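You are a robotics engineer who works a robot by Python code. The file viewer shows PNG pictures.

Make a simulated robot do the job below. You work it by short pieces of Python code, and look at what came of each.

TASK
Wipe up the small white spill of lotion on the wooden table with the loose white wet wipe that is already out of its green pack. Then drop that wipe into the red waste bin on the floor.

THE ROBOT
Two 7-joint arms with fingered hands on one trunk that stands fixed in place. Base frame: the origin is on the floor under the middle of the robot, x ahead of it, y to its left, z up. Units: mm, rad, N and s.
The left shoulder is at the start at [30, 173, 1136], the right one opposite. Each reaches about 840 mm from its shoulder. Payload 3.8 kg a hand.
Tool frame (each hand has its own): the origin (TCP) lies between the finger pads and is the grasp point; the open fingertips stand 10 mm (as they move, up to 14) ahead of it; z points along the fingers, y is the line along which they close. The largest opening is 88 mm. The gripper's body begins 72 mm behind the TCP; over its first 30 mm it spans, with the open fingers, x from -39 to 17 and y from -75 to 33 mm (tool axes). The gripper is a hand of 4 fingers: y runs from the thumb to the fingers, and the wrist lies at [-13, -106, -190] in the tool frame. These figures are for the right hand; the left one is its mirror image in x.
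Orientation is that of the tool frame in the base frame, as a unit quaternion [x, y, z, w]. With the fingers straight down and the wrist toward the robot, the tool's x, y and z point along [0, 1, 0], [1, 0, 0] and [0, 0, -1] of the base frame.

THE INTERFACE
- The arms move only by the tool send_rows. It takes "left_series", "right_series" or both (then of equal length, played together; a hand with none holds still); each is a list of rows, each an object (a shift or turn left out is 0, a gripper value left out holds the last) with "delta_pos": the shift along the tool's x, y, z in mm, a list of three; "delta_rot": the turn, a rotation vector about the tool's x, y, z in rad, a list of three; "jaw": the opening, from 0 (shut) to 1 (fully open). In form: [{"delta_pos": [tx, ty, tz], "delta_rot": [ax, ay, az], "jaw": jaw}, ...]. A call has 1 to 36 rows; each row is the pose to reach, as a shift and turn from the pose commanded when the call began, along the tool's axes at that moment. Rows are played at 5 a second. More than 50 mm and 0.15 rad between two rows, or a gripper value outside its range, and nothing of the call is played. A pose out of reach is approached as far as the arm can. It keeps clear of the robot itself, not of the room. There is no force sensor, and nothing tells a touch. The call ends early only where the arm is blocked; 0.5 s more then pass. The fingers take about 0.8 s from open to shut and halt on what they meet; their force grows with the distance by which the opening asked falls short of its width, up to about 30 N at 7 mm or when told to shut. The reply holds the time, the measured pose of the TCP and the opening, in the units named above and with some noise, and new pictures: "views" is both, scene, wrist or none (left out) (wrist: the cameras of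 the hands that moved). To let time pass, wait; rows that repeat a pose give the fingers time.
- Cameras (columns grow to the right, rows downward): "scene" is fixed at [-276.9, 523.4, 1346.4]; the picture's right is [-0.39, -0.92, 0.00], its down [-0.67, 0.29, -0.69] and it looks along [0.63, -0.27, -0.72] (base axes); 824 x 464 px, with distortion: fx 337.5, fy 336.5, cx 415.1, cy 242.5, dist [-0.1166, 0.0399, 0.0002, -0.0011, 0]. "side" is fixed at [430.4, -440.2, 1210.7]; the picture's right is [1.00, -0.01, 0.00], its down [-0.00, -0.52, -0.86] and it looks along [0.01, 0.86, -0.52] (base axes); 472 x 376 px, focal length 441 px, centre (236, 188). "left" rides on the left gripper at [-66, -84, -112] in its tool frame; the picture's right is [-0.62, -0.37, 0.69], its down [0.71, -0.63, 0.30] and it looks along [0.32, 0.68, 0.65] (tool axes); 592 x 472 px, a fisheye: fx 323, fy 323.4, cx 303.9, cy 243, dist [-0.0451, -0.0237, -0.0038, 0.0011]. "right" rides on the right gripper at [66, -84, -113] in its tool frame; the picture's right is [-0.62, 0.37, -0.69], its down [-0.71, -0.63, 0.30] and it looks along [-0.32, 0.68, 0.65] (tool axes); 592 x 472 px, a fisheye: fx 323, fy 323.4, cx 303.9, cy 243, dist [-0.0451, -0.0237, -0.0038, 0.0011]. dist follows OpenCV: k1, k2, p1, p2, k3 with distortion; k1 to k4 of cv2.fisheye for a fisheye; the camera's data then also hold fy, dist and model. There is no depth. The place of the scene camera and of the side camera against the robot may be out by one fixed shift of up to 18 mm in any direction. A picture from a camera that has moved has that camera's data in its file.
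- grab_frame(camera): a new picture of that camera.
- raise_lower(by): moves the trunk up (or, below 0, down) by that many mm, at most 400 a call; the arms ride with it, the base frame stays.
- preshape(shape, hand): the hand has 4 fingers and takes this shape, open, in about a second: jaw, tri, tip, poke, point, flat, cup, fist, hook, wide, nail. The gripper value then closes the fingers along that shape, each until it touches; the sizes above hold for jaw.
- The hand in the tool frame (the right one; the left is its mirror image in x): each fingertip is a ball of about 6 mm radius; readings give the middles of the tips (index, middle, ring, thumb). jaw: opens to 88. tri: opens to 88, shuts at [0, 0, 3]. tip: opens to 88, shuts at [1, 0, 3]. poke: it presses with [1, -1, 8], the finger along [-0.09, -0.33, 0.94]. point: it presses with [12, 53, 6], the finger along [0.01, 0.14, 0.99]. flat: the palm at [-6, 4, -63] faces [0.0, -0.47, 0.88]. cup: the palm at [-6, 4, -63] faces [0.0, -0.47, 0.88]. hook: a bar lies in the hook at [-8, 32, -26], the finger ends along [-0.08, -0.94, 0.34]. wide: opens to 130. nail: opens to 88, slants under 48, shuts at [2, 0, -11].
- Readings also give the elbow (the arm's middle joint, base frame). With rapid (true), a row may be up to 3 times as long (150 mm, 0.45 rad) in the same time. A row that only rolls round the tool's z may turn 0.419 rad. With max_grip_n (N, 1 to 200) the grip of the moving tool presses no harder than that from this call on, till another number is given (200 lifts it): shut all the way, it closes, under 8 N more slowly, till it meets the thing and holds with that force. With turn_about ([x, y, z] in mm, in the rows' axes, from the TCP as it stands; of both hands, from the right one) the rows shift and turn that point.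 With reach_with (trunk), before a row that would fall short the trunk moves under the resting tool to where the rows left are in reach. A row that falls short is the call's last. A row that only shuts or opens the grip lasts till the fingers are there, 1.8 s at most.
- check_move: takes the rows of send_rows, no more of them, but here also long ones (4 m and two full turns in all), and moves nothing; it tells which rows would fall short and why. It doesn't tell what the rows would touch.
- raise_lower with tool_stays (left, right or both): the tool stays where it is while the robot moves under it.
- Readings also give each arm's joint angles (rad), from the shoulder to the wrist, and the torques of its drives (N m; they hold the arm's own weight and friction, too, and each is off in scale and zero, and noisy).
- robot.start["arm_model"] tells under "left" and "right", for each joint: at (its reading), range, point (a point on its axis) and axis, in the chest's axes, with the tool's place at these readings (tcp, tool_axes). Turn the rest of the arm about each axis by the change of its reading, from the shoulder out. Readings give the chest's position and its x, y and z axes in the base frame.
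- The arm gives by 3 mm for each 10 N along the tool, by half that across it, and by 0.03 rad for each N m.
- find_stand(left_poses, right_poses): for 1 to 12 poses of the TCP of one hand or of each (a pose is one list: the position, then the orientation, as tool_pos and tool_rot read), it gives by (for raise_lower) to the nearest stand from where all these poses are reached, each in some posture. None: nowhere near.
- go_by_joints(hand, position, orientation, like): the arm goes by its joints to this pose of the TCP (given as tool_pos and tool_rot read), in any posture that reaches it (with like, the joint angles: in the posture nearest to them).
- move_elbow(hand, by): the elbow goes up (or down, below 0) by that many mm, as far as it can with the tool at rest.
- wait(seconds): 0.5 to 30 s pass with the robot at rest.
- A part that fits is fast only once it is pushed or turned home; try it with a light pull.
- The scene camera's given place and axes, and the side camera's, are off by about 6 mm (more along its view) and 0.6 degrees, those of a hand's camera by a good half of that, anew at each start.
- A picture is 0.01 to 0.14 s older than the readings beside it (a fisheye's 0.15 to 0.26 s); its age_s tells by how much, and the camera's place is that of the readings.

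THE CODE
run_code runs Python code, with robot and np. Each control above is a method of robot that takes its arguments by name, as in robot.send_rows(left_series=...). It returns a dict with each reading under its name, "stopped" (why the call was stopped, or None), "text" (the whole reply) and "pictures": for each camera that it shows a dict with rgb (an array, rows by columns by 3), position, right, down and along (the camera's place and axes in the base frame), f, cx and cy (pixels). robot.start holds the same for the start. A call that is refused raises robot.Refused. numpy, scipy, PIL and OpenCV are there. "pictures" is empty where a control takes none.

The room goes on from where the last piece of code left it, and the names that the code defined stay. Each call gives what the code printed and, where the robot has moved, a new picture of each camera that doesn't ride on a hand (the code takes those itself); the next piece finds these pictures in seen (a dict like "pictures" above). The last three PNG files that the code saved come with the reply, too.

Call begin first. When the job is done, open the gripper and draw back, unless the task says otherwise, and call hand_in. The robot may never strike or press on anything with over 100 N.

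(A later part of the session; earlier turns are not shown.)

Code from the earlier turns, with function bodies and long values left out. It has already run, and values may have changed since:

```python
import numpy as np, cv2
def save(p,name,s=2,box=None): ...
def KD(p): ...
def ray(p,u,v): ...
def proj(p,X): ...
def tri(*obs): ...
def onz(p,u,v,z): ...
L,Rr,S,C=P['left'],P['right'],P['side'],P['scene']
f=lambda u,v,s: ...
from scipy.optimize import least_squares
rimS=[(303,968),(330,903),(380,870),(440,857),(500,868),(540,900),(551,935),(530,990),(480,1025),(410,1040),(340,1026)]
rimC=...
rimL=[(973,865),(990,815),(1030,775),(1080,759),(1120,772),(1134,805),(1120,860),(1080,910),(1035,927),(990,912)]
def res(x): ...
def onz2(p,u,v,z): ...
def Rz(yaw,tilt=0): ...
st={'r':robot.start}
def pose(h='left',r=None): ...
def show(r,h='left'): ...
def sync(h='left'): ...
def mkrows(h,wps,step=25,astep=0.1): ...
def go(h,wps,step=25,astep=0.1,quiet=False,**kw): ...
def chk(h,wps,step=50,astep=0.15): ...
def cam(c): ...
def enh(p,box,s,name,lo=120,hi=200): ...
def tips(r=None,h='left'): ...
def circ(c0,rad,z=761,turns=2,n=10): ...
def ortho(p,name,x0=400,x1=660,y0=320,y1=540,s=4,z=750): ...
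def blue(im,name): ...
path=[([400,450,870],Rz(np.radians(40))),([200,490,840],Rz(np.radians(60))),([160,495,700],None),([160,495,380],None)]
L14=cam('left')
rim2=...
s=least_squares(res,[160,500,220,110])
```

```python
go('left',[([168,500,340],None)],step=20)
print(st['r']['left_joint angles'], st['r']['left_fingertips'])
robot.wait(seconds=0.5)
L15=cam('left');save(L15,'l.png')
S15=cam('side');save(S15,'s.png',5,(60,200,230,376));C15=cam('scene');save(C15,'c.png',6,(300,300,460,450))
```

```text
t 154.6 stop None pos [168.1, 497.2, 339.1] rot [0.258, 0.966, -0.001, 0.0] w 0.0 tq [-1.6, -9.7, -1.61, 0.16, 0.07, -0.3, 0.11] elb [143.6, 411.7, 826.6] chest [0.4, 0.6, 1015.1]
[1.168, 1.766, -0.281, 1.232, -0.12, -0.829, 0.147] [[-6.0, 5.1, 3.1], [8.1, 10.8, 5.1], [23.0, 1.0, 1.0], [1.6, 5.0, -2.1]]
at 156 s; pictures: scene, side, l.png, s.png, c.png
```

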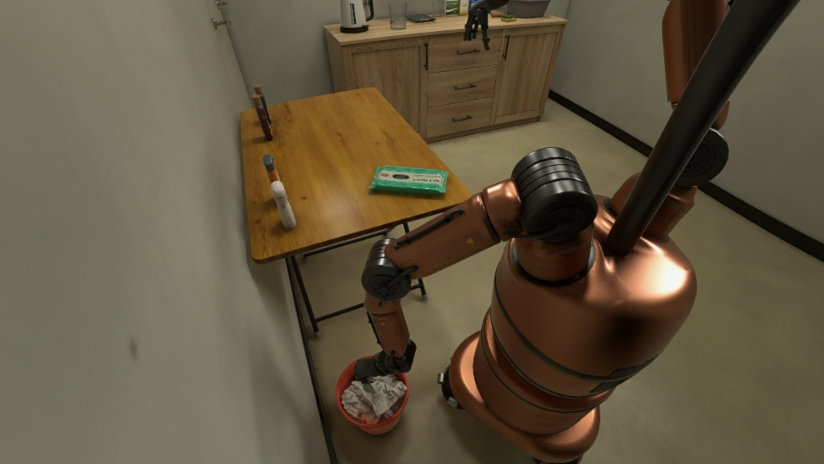

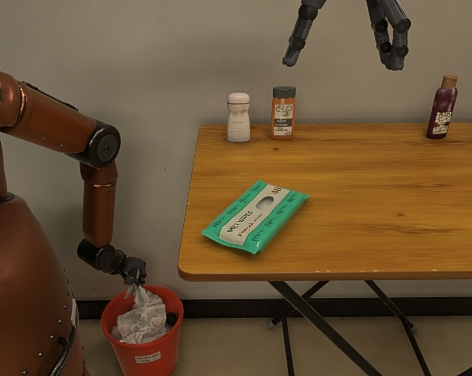

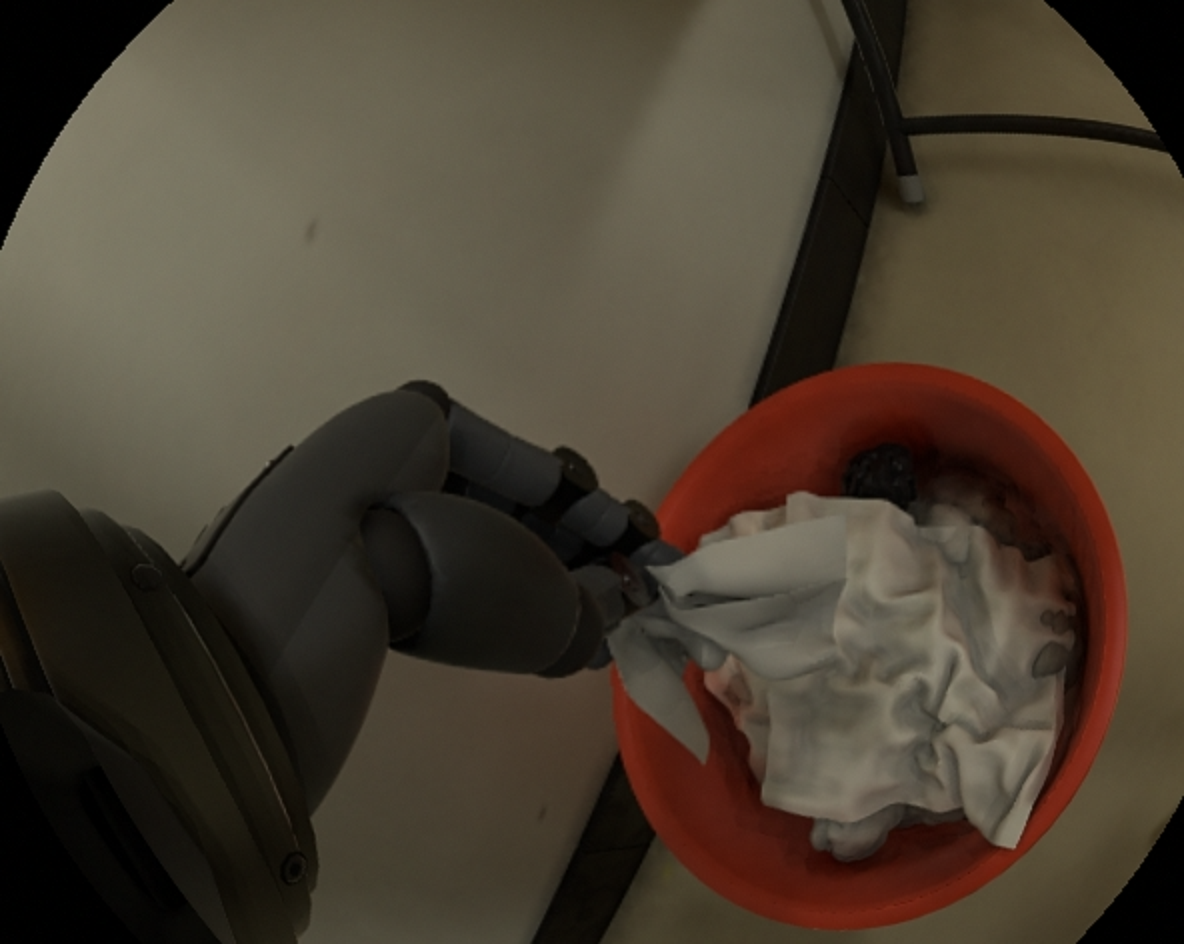

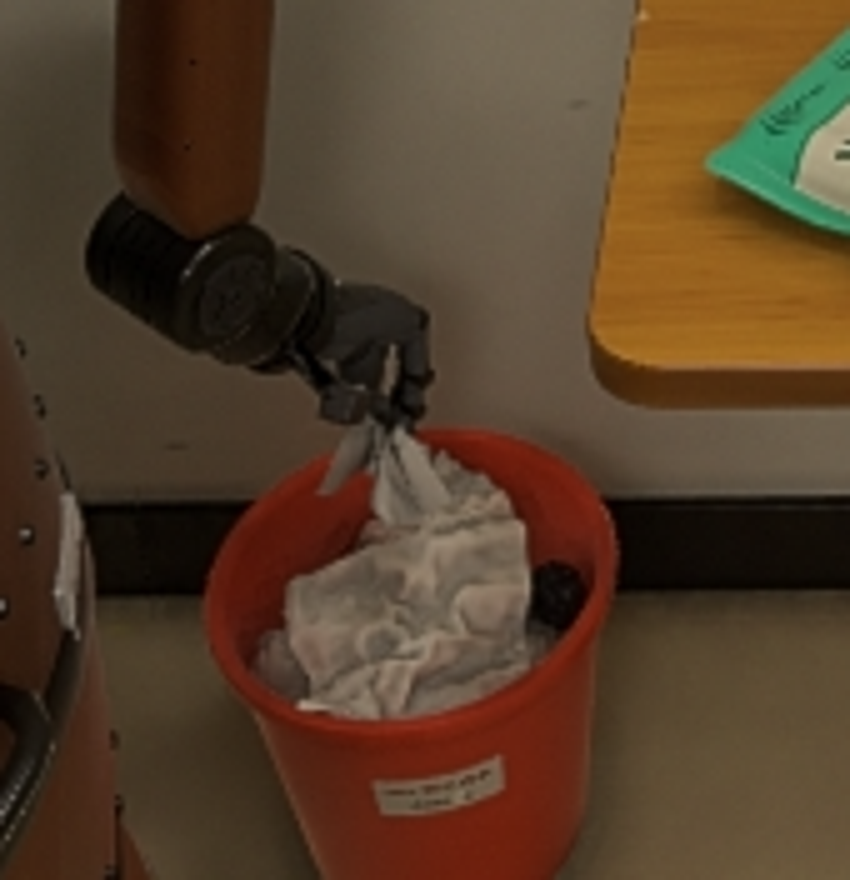

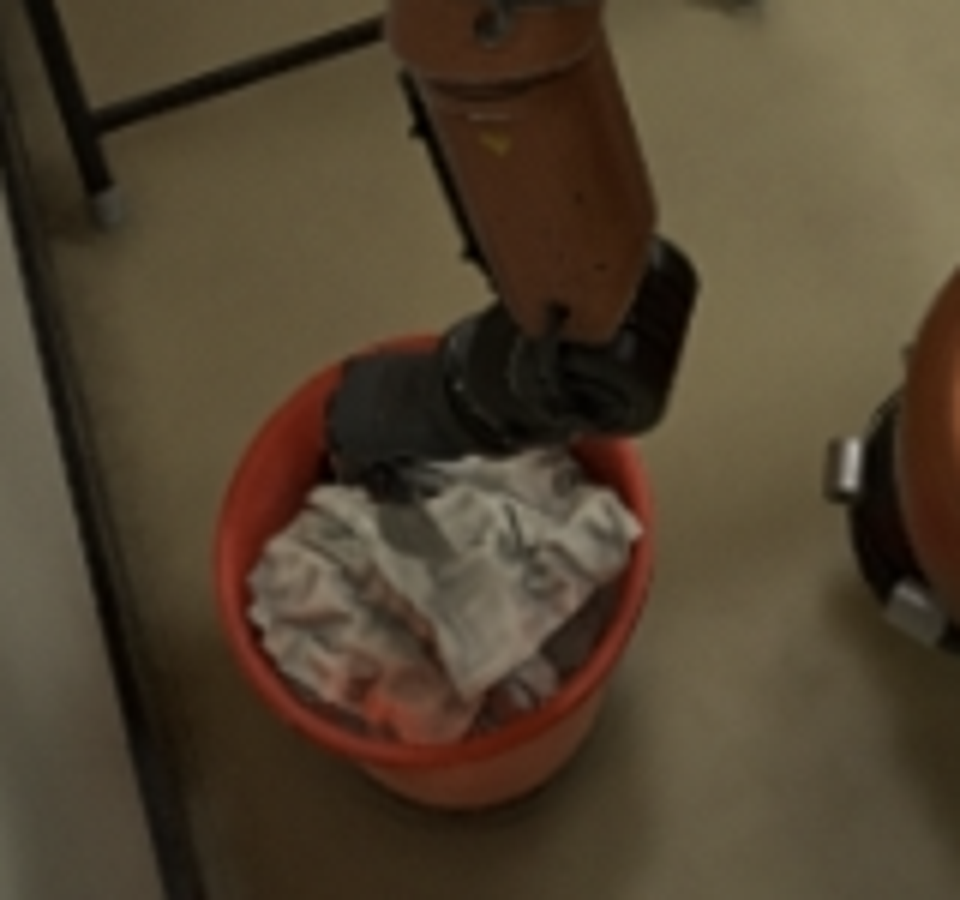

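```python
rim3=[(890,362),(1000,388),(1080,462),(1127,600),(1105,740),(1020,858),(850,929),(720,893),(640,805),(612,700),(665,503),(750,408)]
obs=[(L14,*f(*a,2)) for a in rim2]+[(L15,*f(*a,2)) for a in rim3]
s=least_squares(res,[160,500,220,110]);print('bin',s.x.round(1),np.abs(s.fun).max());BIN=s.x
for a,b in [((921,567),(789,494)),((909,757),(762,800)),((1055,763),(1012,848)),((1068,663),(1049,659)),((970,553),(880,475)),((1005,693),(940,720))]:
    print(tri((L14,*f(*a,2)),(L15,*f(*b,2))))
print('wipe',tri((L15,*f(706,763,2)),(S15,60+f(320,492,5)[0],200+f(320,492,5)[1])))
```

```text
bin [173.3 501.5 215.6 121. ] 1.9989128702695922
(array([229.2, 562.2, 192.8]), [0.7, 0.7])
(array([ 92.5, 512.4, 194.9]), [0.4, 0.4])
(array([130.4, 395.3, 234.9]), [0.4, 0.4])
(array([195.6, 420.8, 143.6]), [0.9, 0.9])
(array([255.8, 535.2, 157.7]), [0.0, 0.0])
(array([157. , 460.5, 168.1]), [3.8, 3.8])
wipe (array([109.2, 513.1, 254.9]), [5.9, 5.9])
at 156 s; pictures: none, as the robot has not moved
```

```python
go('left',[([183,497,285],None)],step=12)
robot.wait(seconds=0.5)
save(cam('left'),'a.png')
r=go('left',[(None,None,j) for j in [0.25,0.5,0.75,0.75]])
robot.wait(seconds=1.0)
save(cam('left'),'l.png')
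save(cam('side'),'s.png',5,(60,200,230,376))
```

```text
t 161.3 stop None pos [184.0, 495.2, 283.4] rot [0.258, 0.966, -0.001, 0.0] w 0.0 tq [-1.49, -8.95, -1.19, -0.28, 0.1, -0.37, 0.09] elb [123.1, 365.2, 770.7] chest [0.4, 0.6, 1015.1]
t 164.9 stop None pos [183.9, 495.1, 283.5] rot [0.258, 0.966, -0.001, 0.0] w 65.7 tq [-1.68, -9.14, -1.22, -0.4, 0.0, -0.38, 0.12] elb [123.1, 365.2, 770.7] chest [0.4, 0.6, 1015.1]
at 166 s; pictures: scene, side, a.png, l.png, s.png
```

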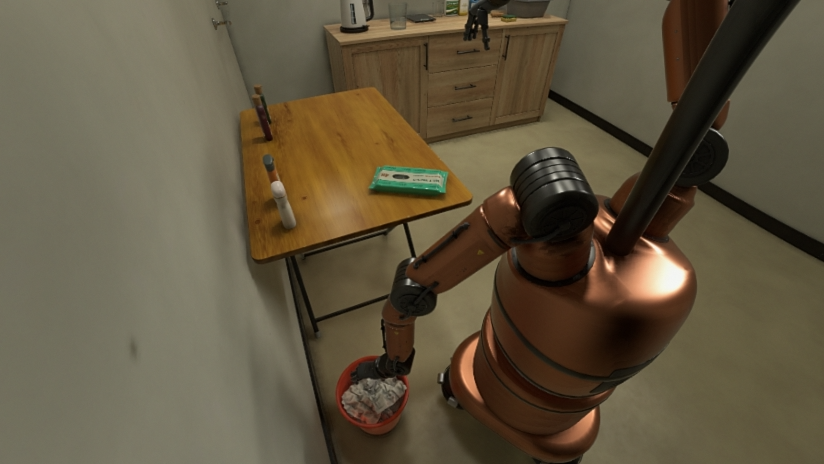

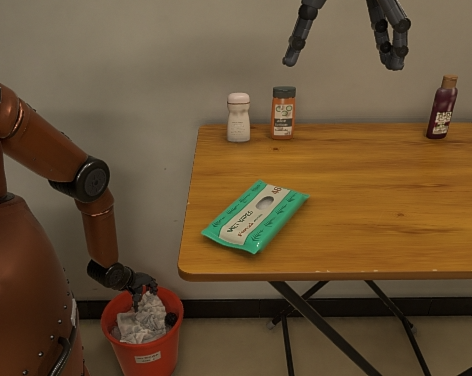

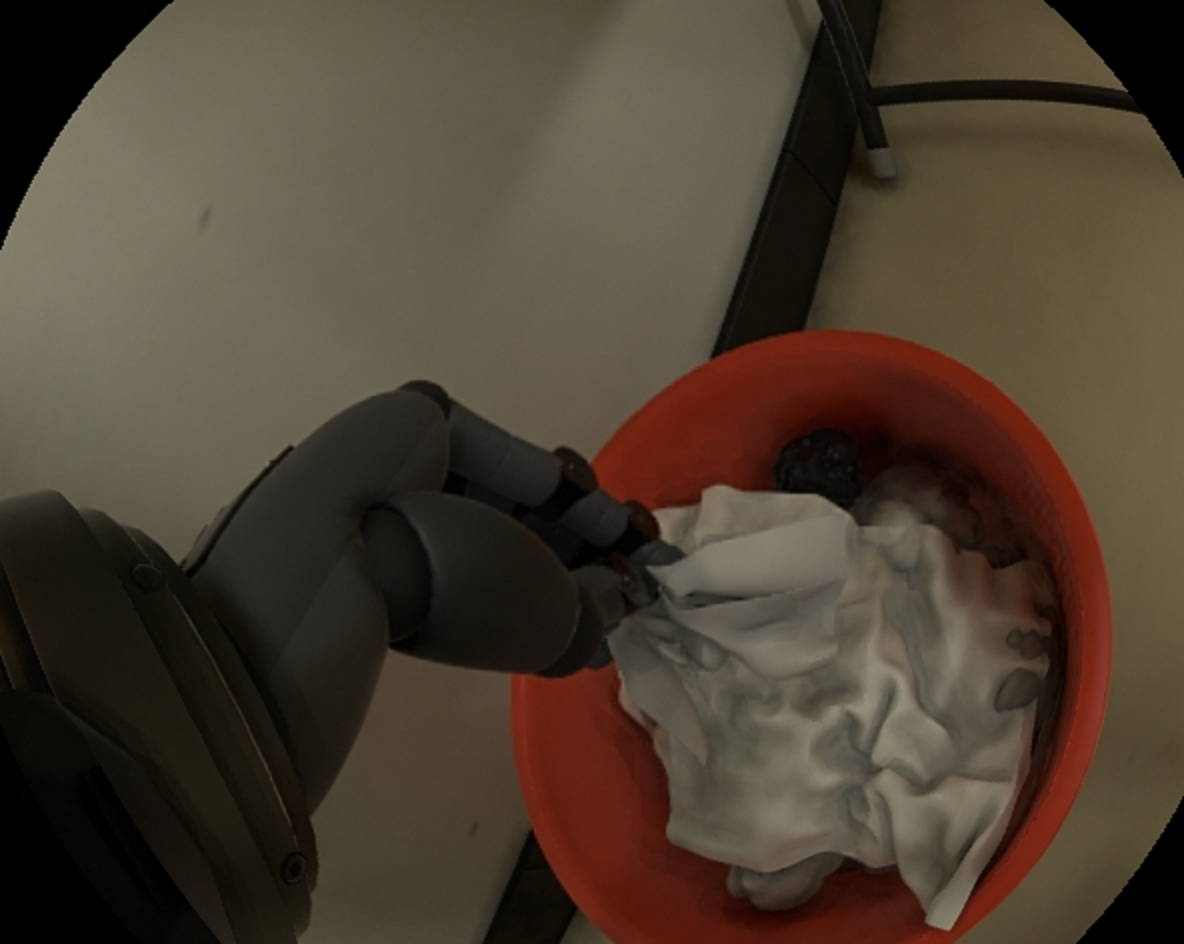

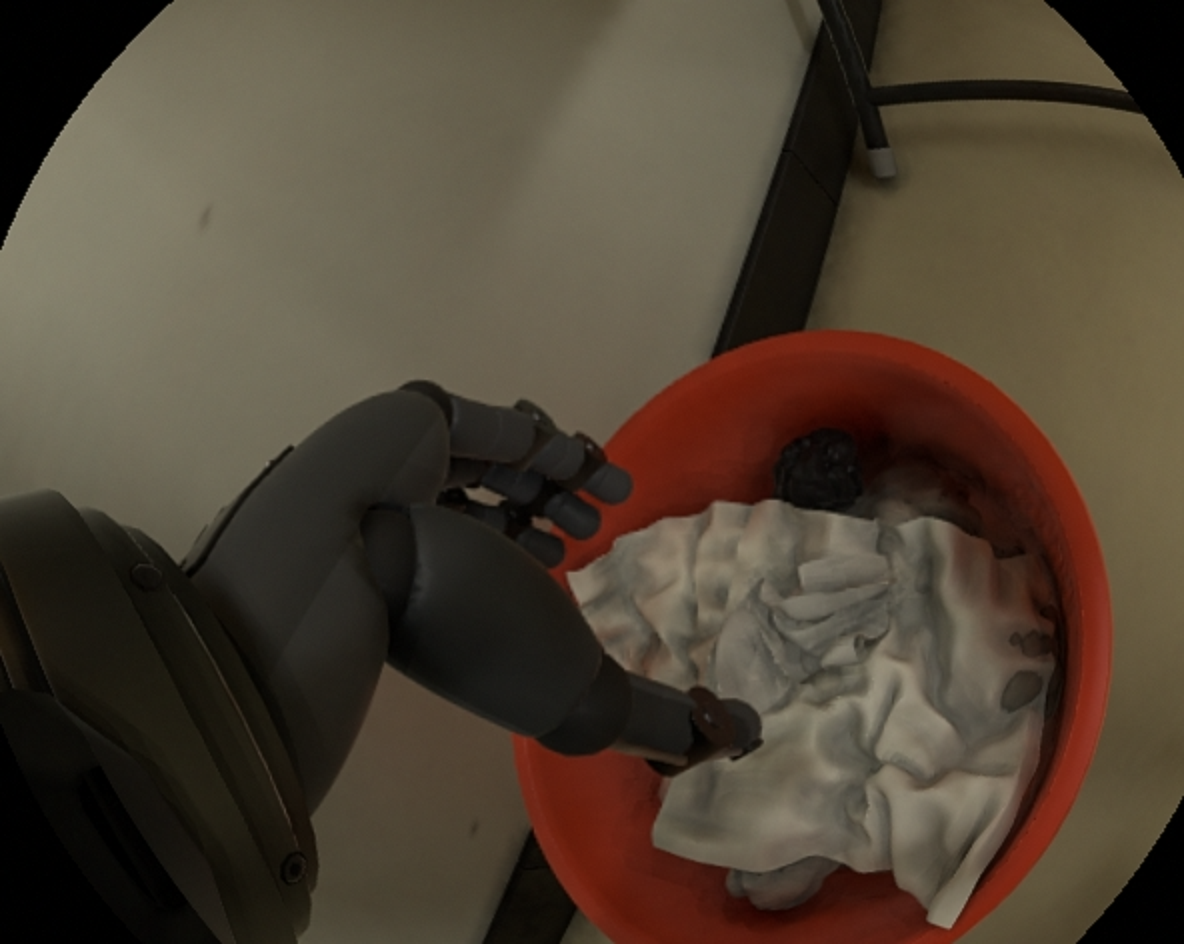

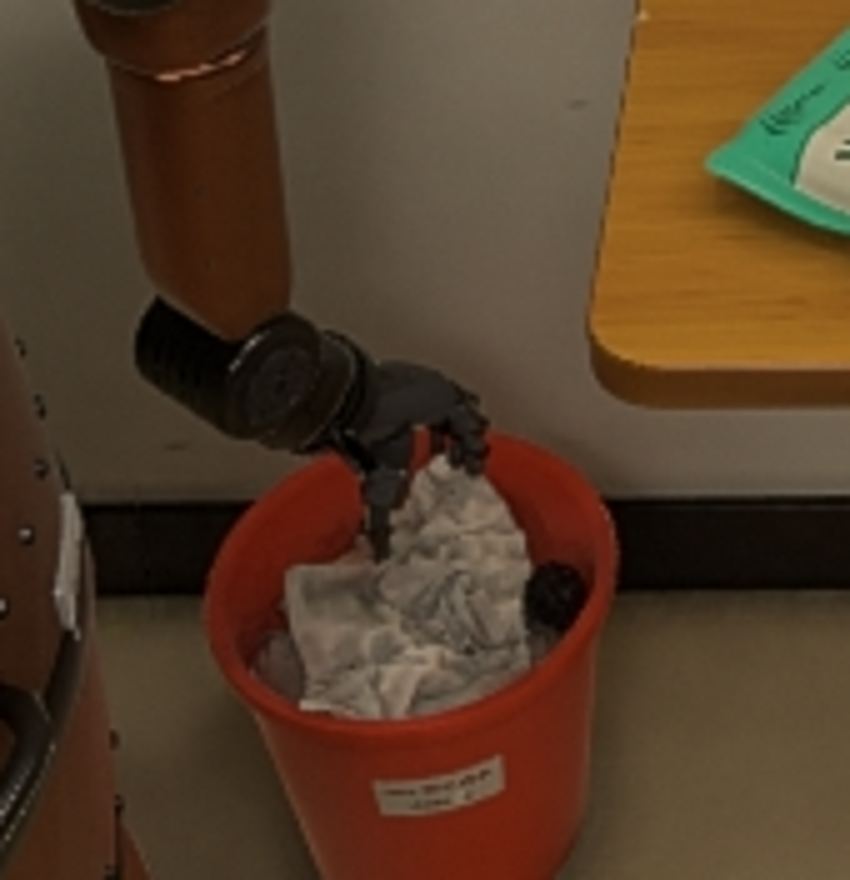

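```python
La=cam('left')
go('left',[([168,500,380],None,1.0)],step=20)
robot.wait(seconds=0.5)
Lb=cam('left');save(Lb,'a.png',4,(320,170,592,472))
go('left',[([160,495,720],None),([200,490,860],None)],step=25)
go('left',[([400,430,930],Rz(np.radians(25)))],step=22,astep=0.07)
show(robot.wait(seconds=1.5))
Lc=cam('left');save(Lc,'l.png');save(cam('side'),'s.png',3)
```

```text
t 167.3 stop None pos [168.2, 498.6, 377.6] rot [0.258, 0.966, -0.001, 0.0] w 80.9 tq [-1.62, -11.17, -2.09, 0.82, -0.08, -0.4, 0.16] elb [156.3, 434.1, 864.2] chest [0.4, 0.6, 1015.1]
t 173.0 stop None pos [200.3, 487.1, 858.9] rot [0.258, 0.966, -0.001, 0.0] w 80.9 tq [-0.72, -5.5, 0.86, -1.53, -0.11, -0.27, 0.12] elb [33.6, 308.8, 1314.1] chest [0.5, 0.7, 1015.1]
t 175.9 stop None pos [400.6, 428.6, 927.7] rot [0.536, 0.844, 0.0, 0.0] w 80.9 tq [-2.37, -7.93, 1.54, -2.63, -0.17, 0.35, 0.15] elb [78.8, 311.8, 1307.7] chest [0.4, 0.6, 1015.1]
t 177.6 stop None pos [400.9, 428.6, 927.3] rot [0.536, 0.844, 0.0, 0.0] w 80.9 tq [-2.09, -7.67, 1.94, -2.74, -0.09, 0.29, 0.12] elb [79.8, 311.4, 1305.7] chest [0.4, 0.6, 1015.1]
at 178 s; pictures: scene, side, a.png, l.png, s.png
```

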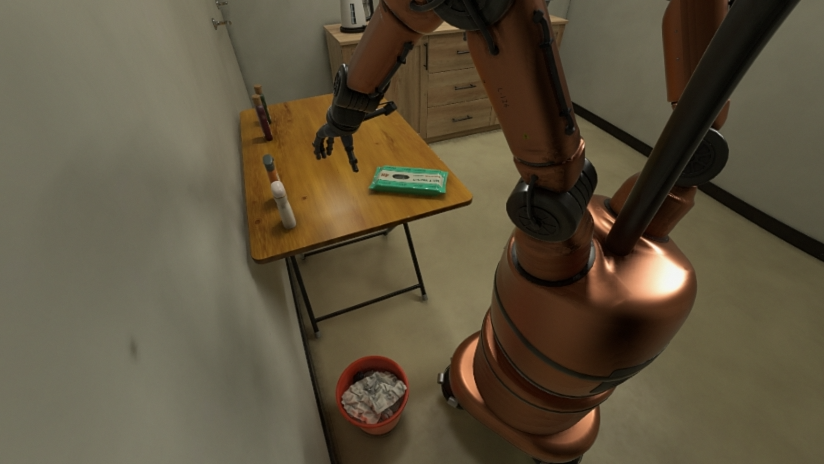

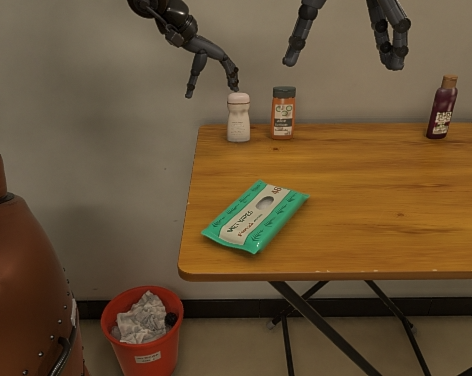

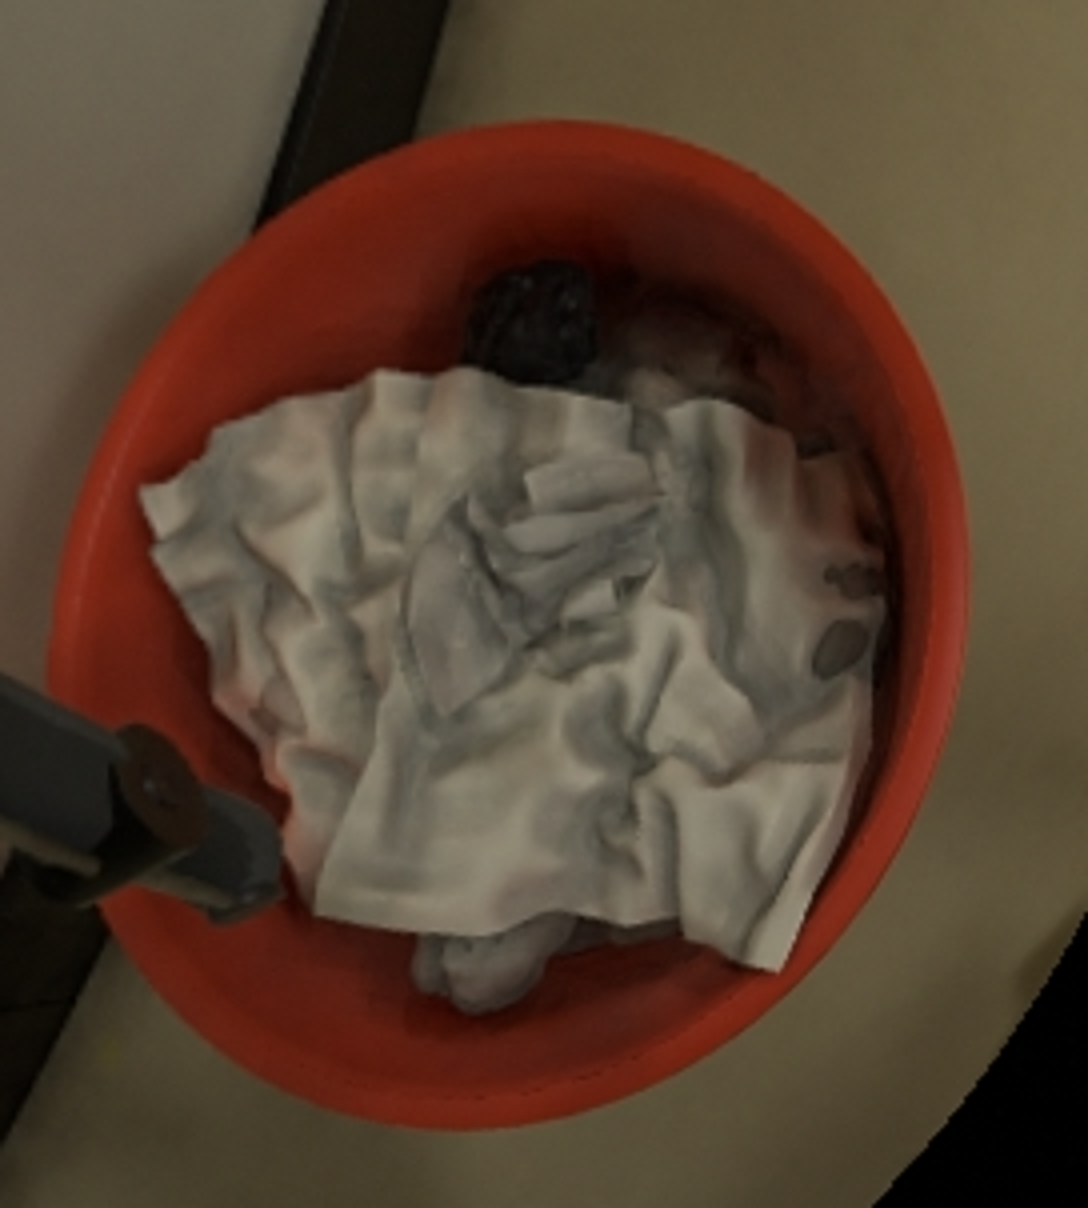

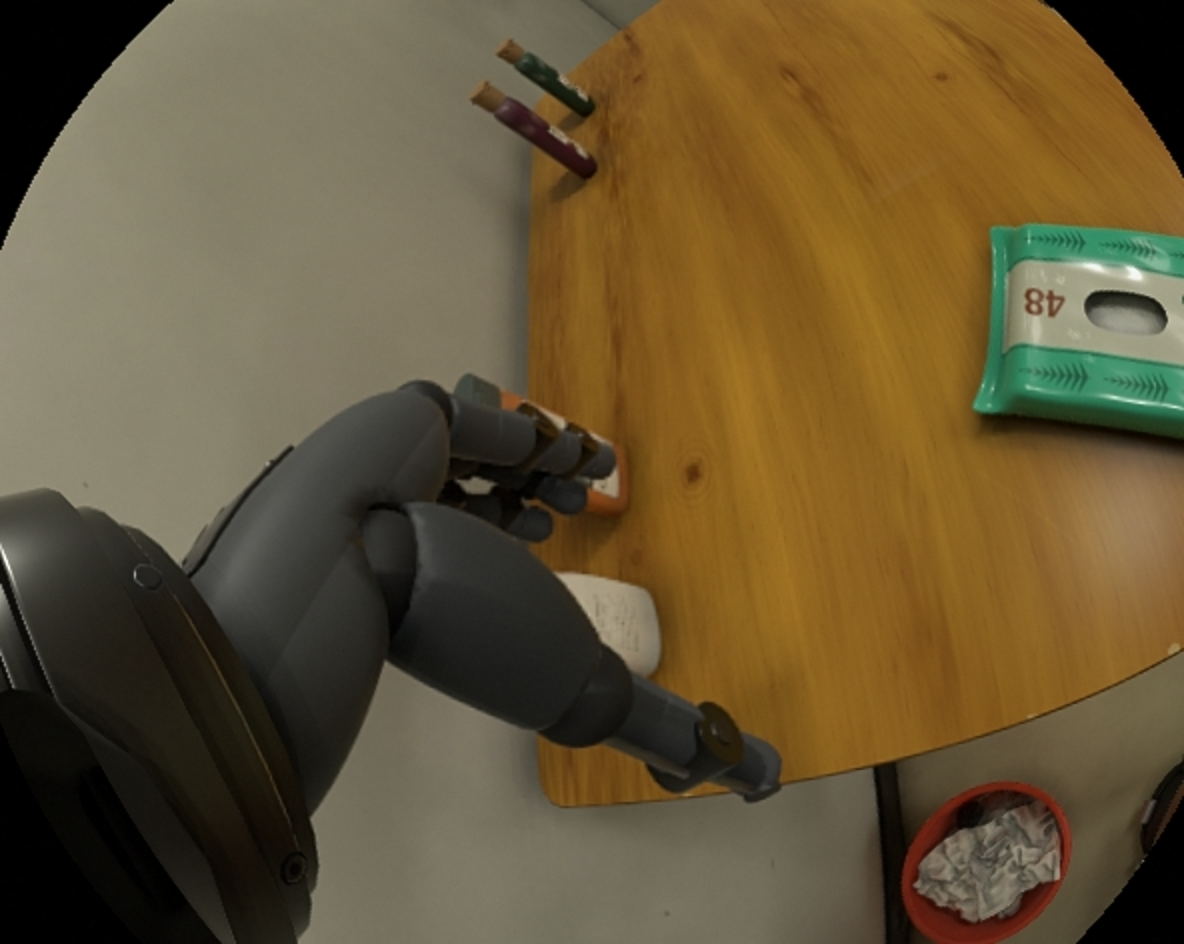

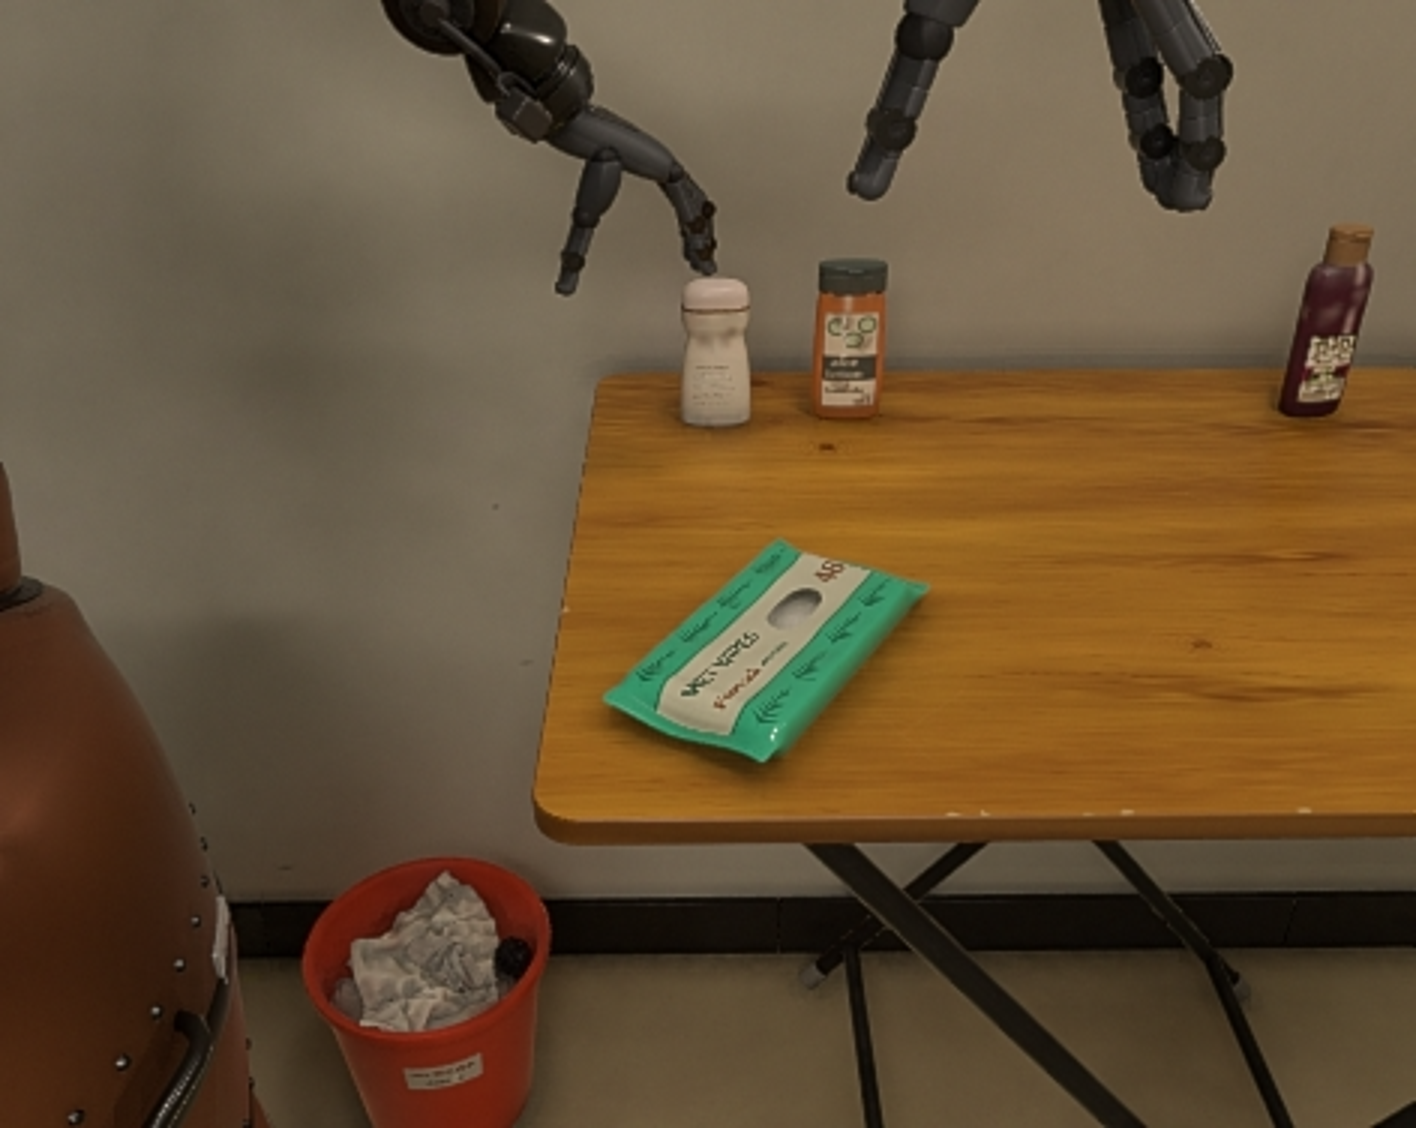

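Request:
hand_in()

```text
Handed in.
```

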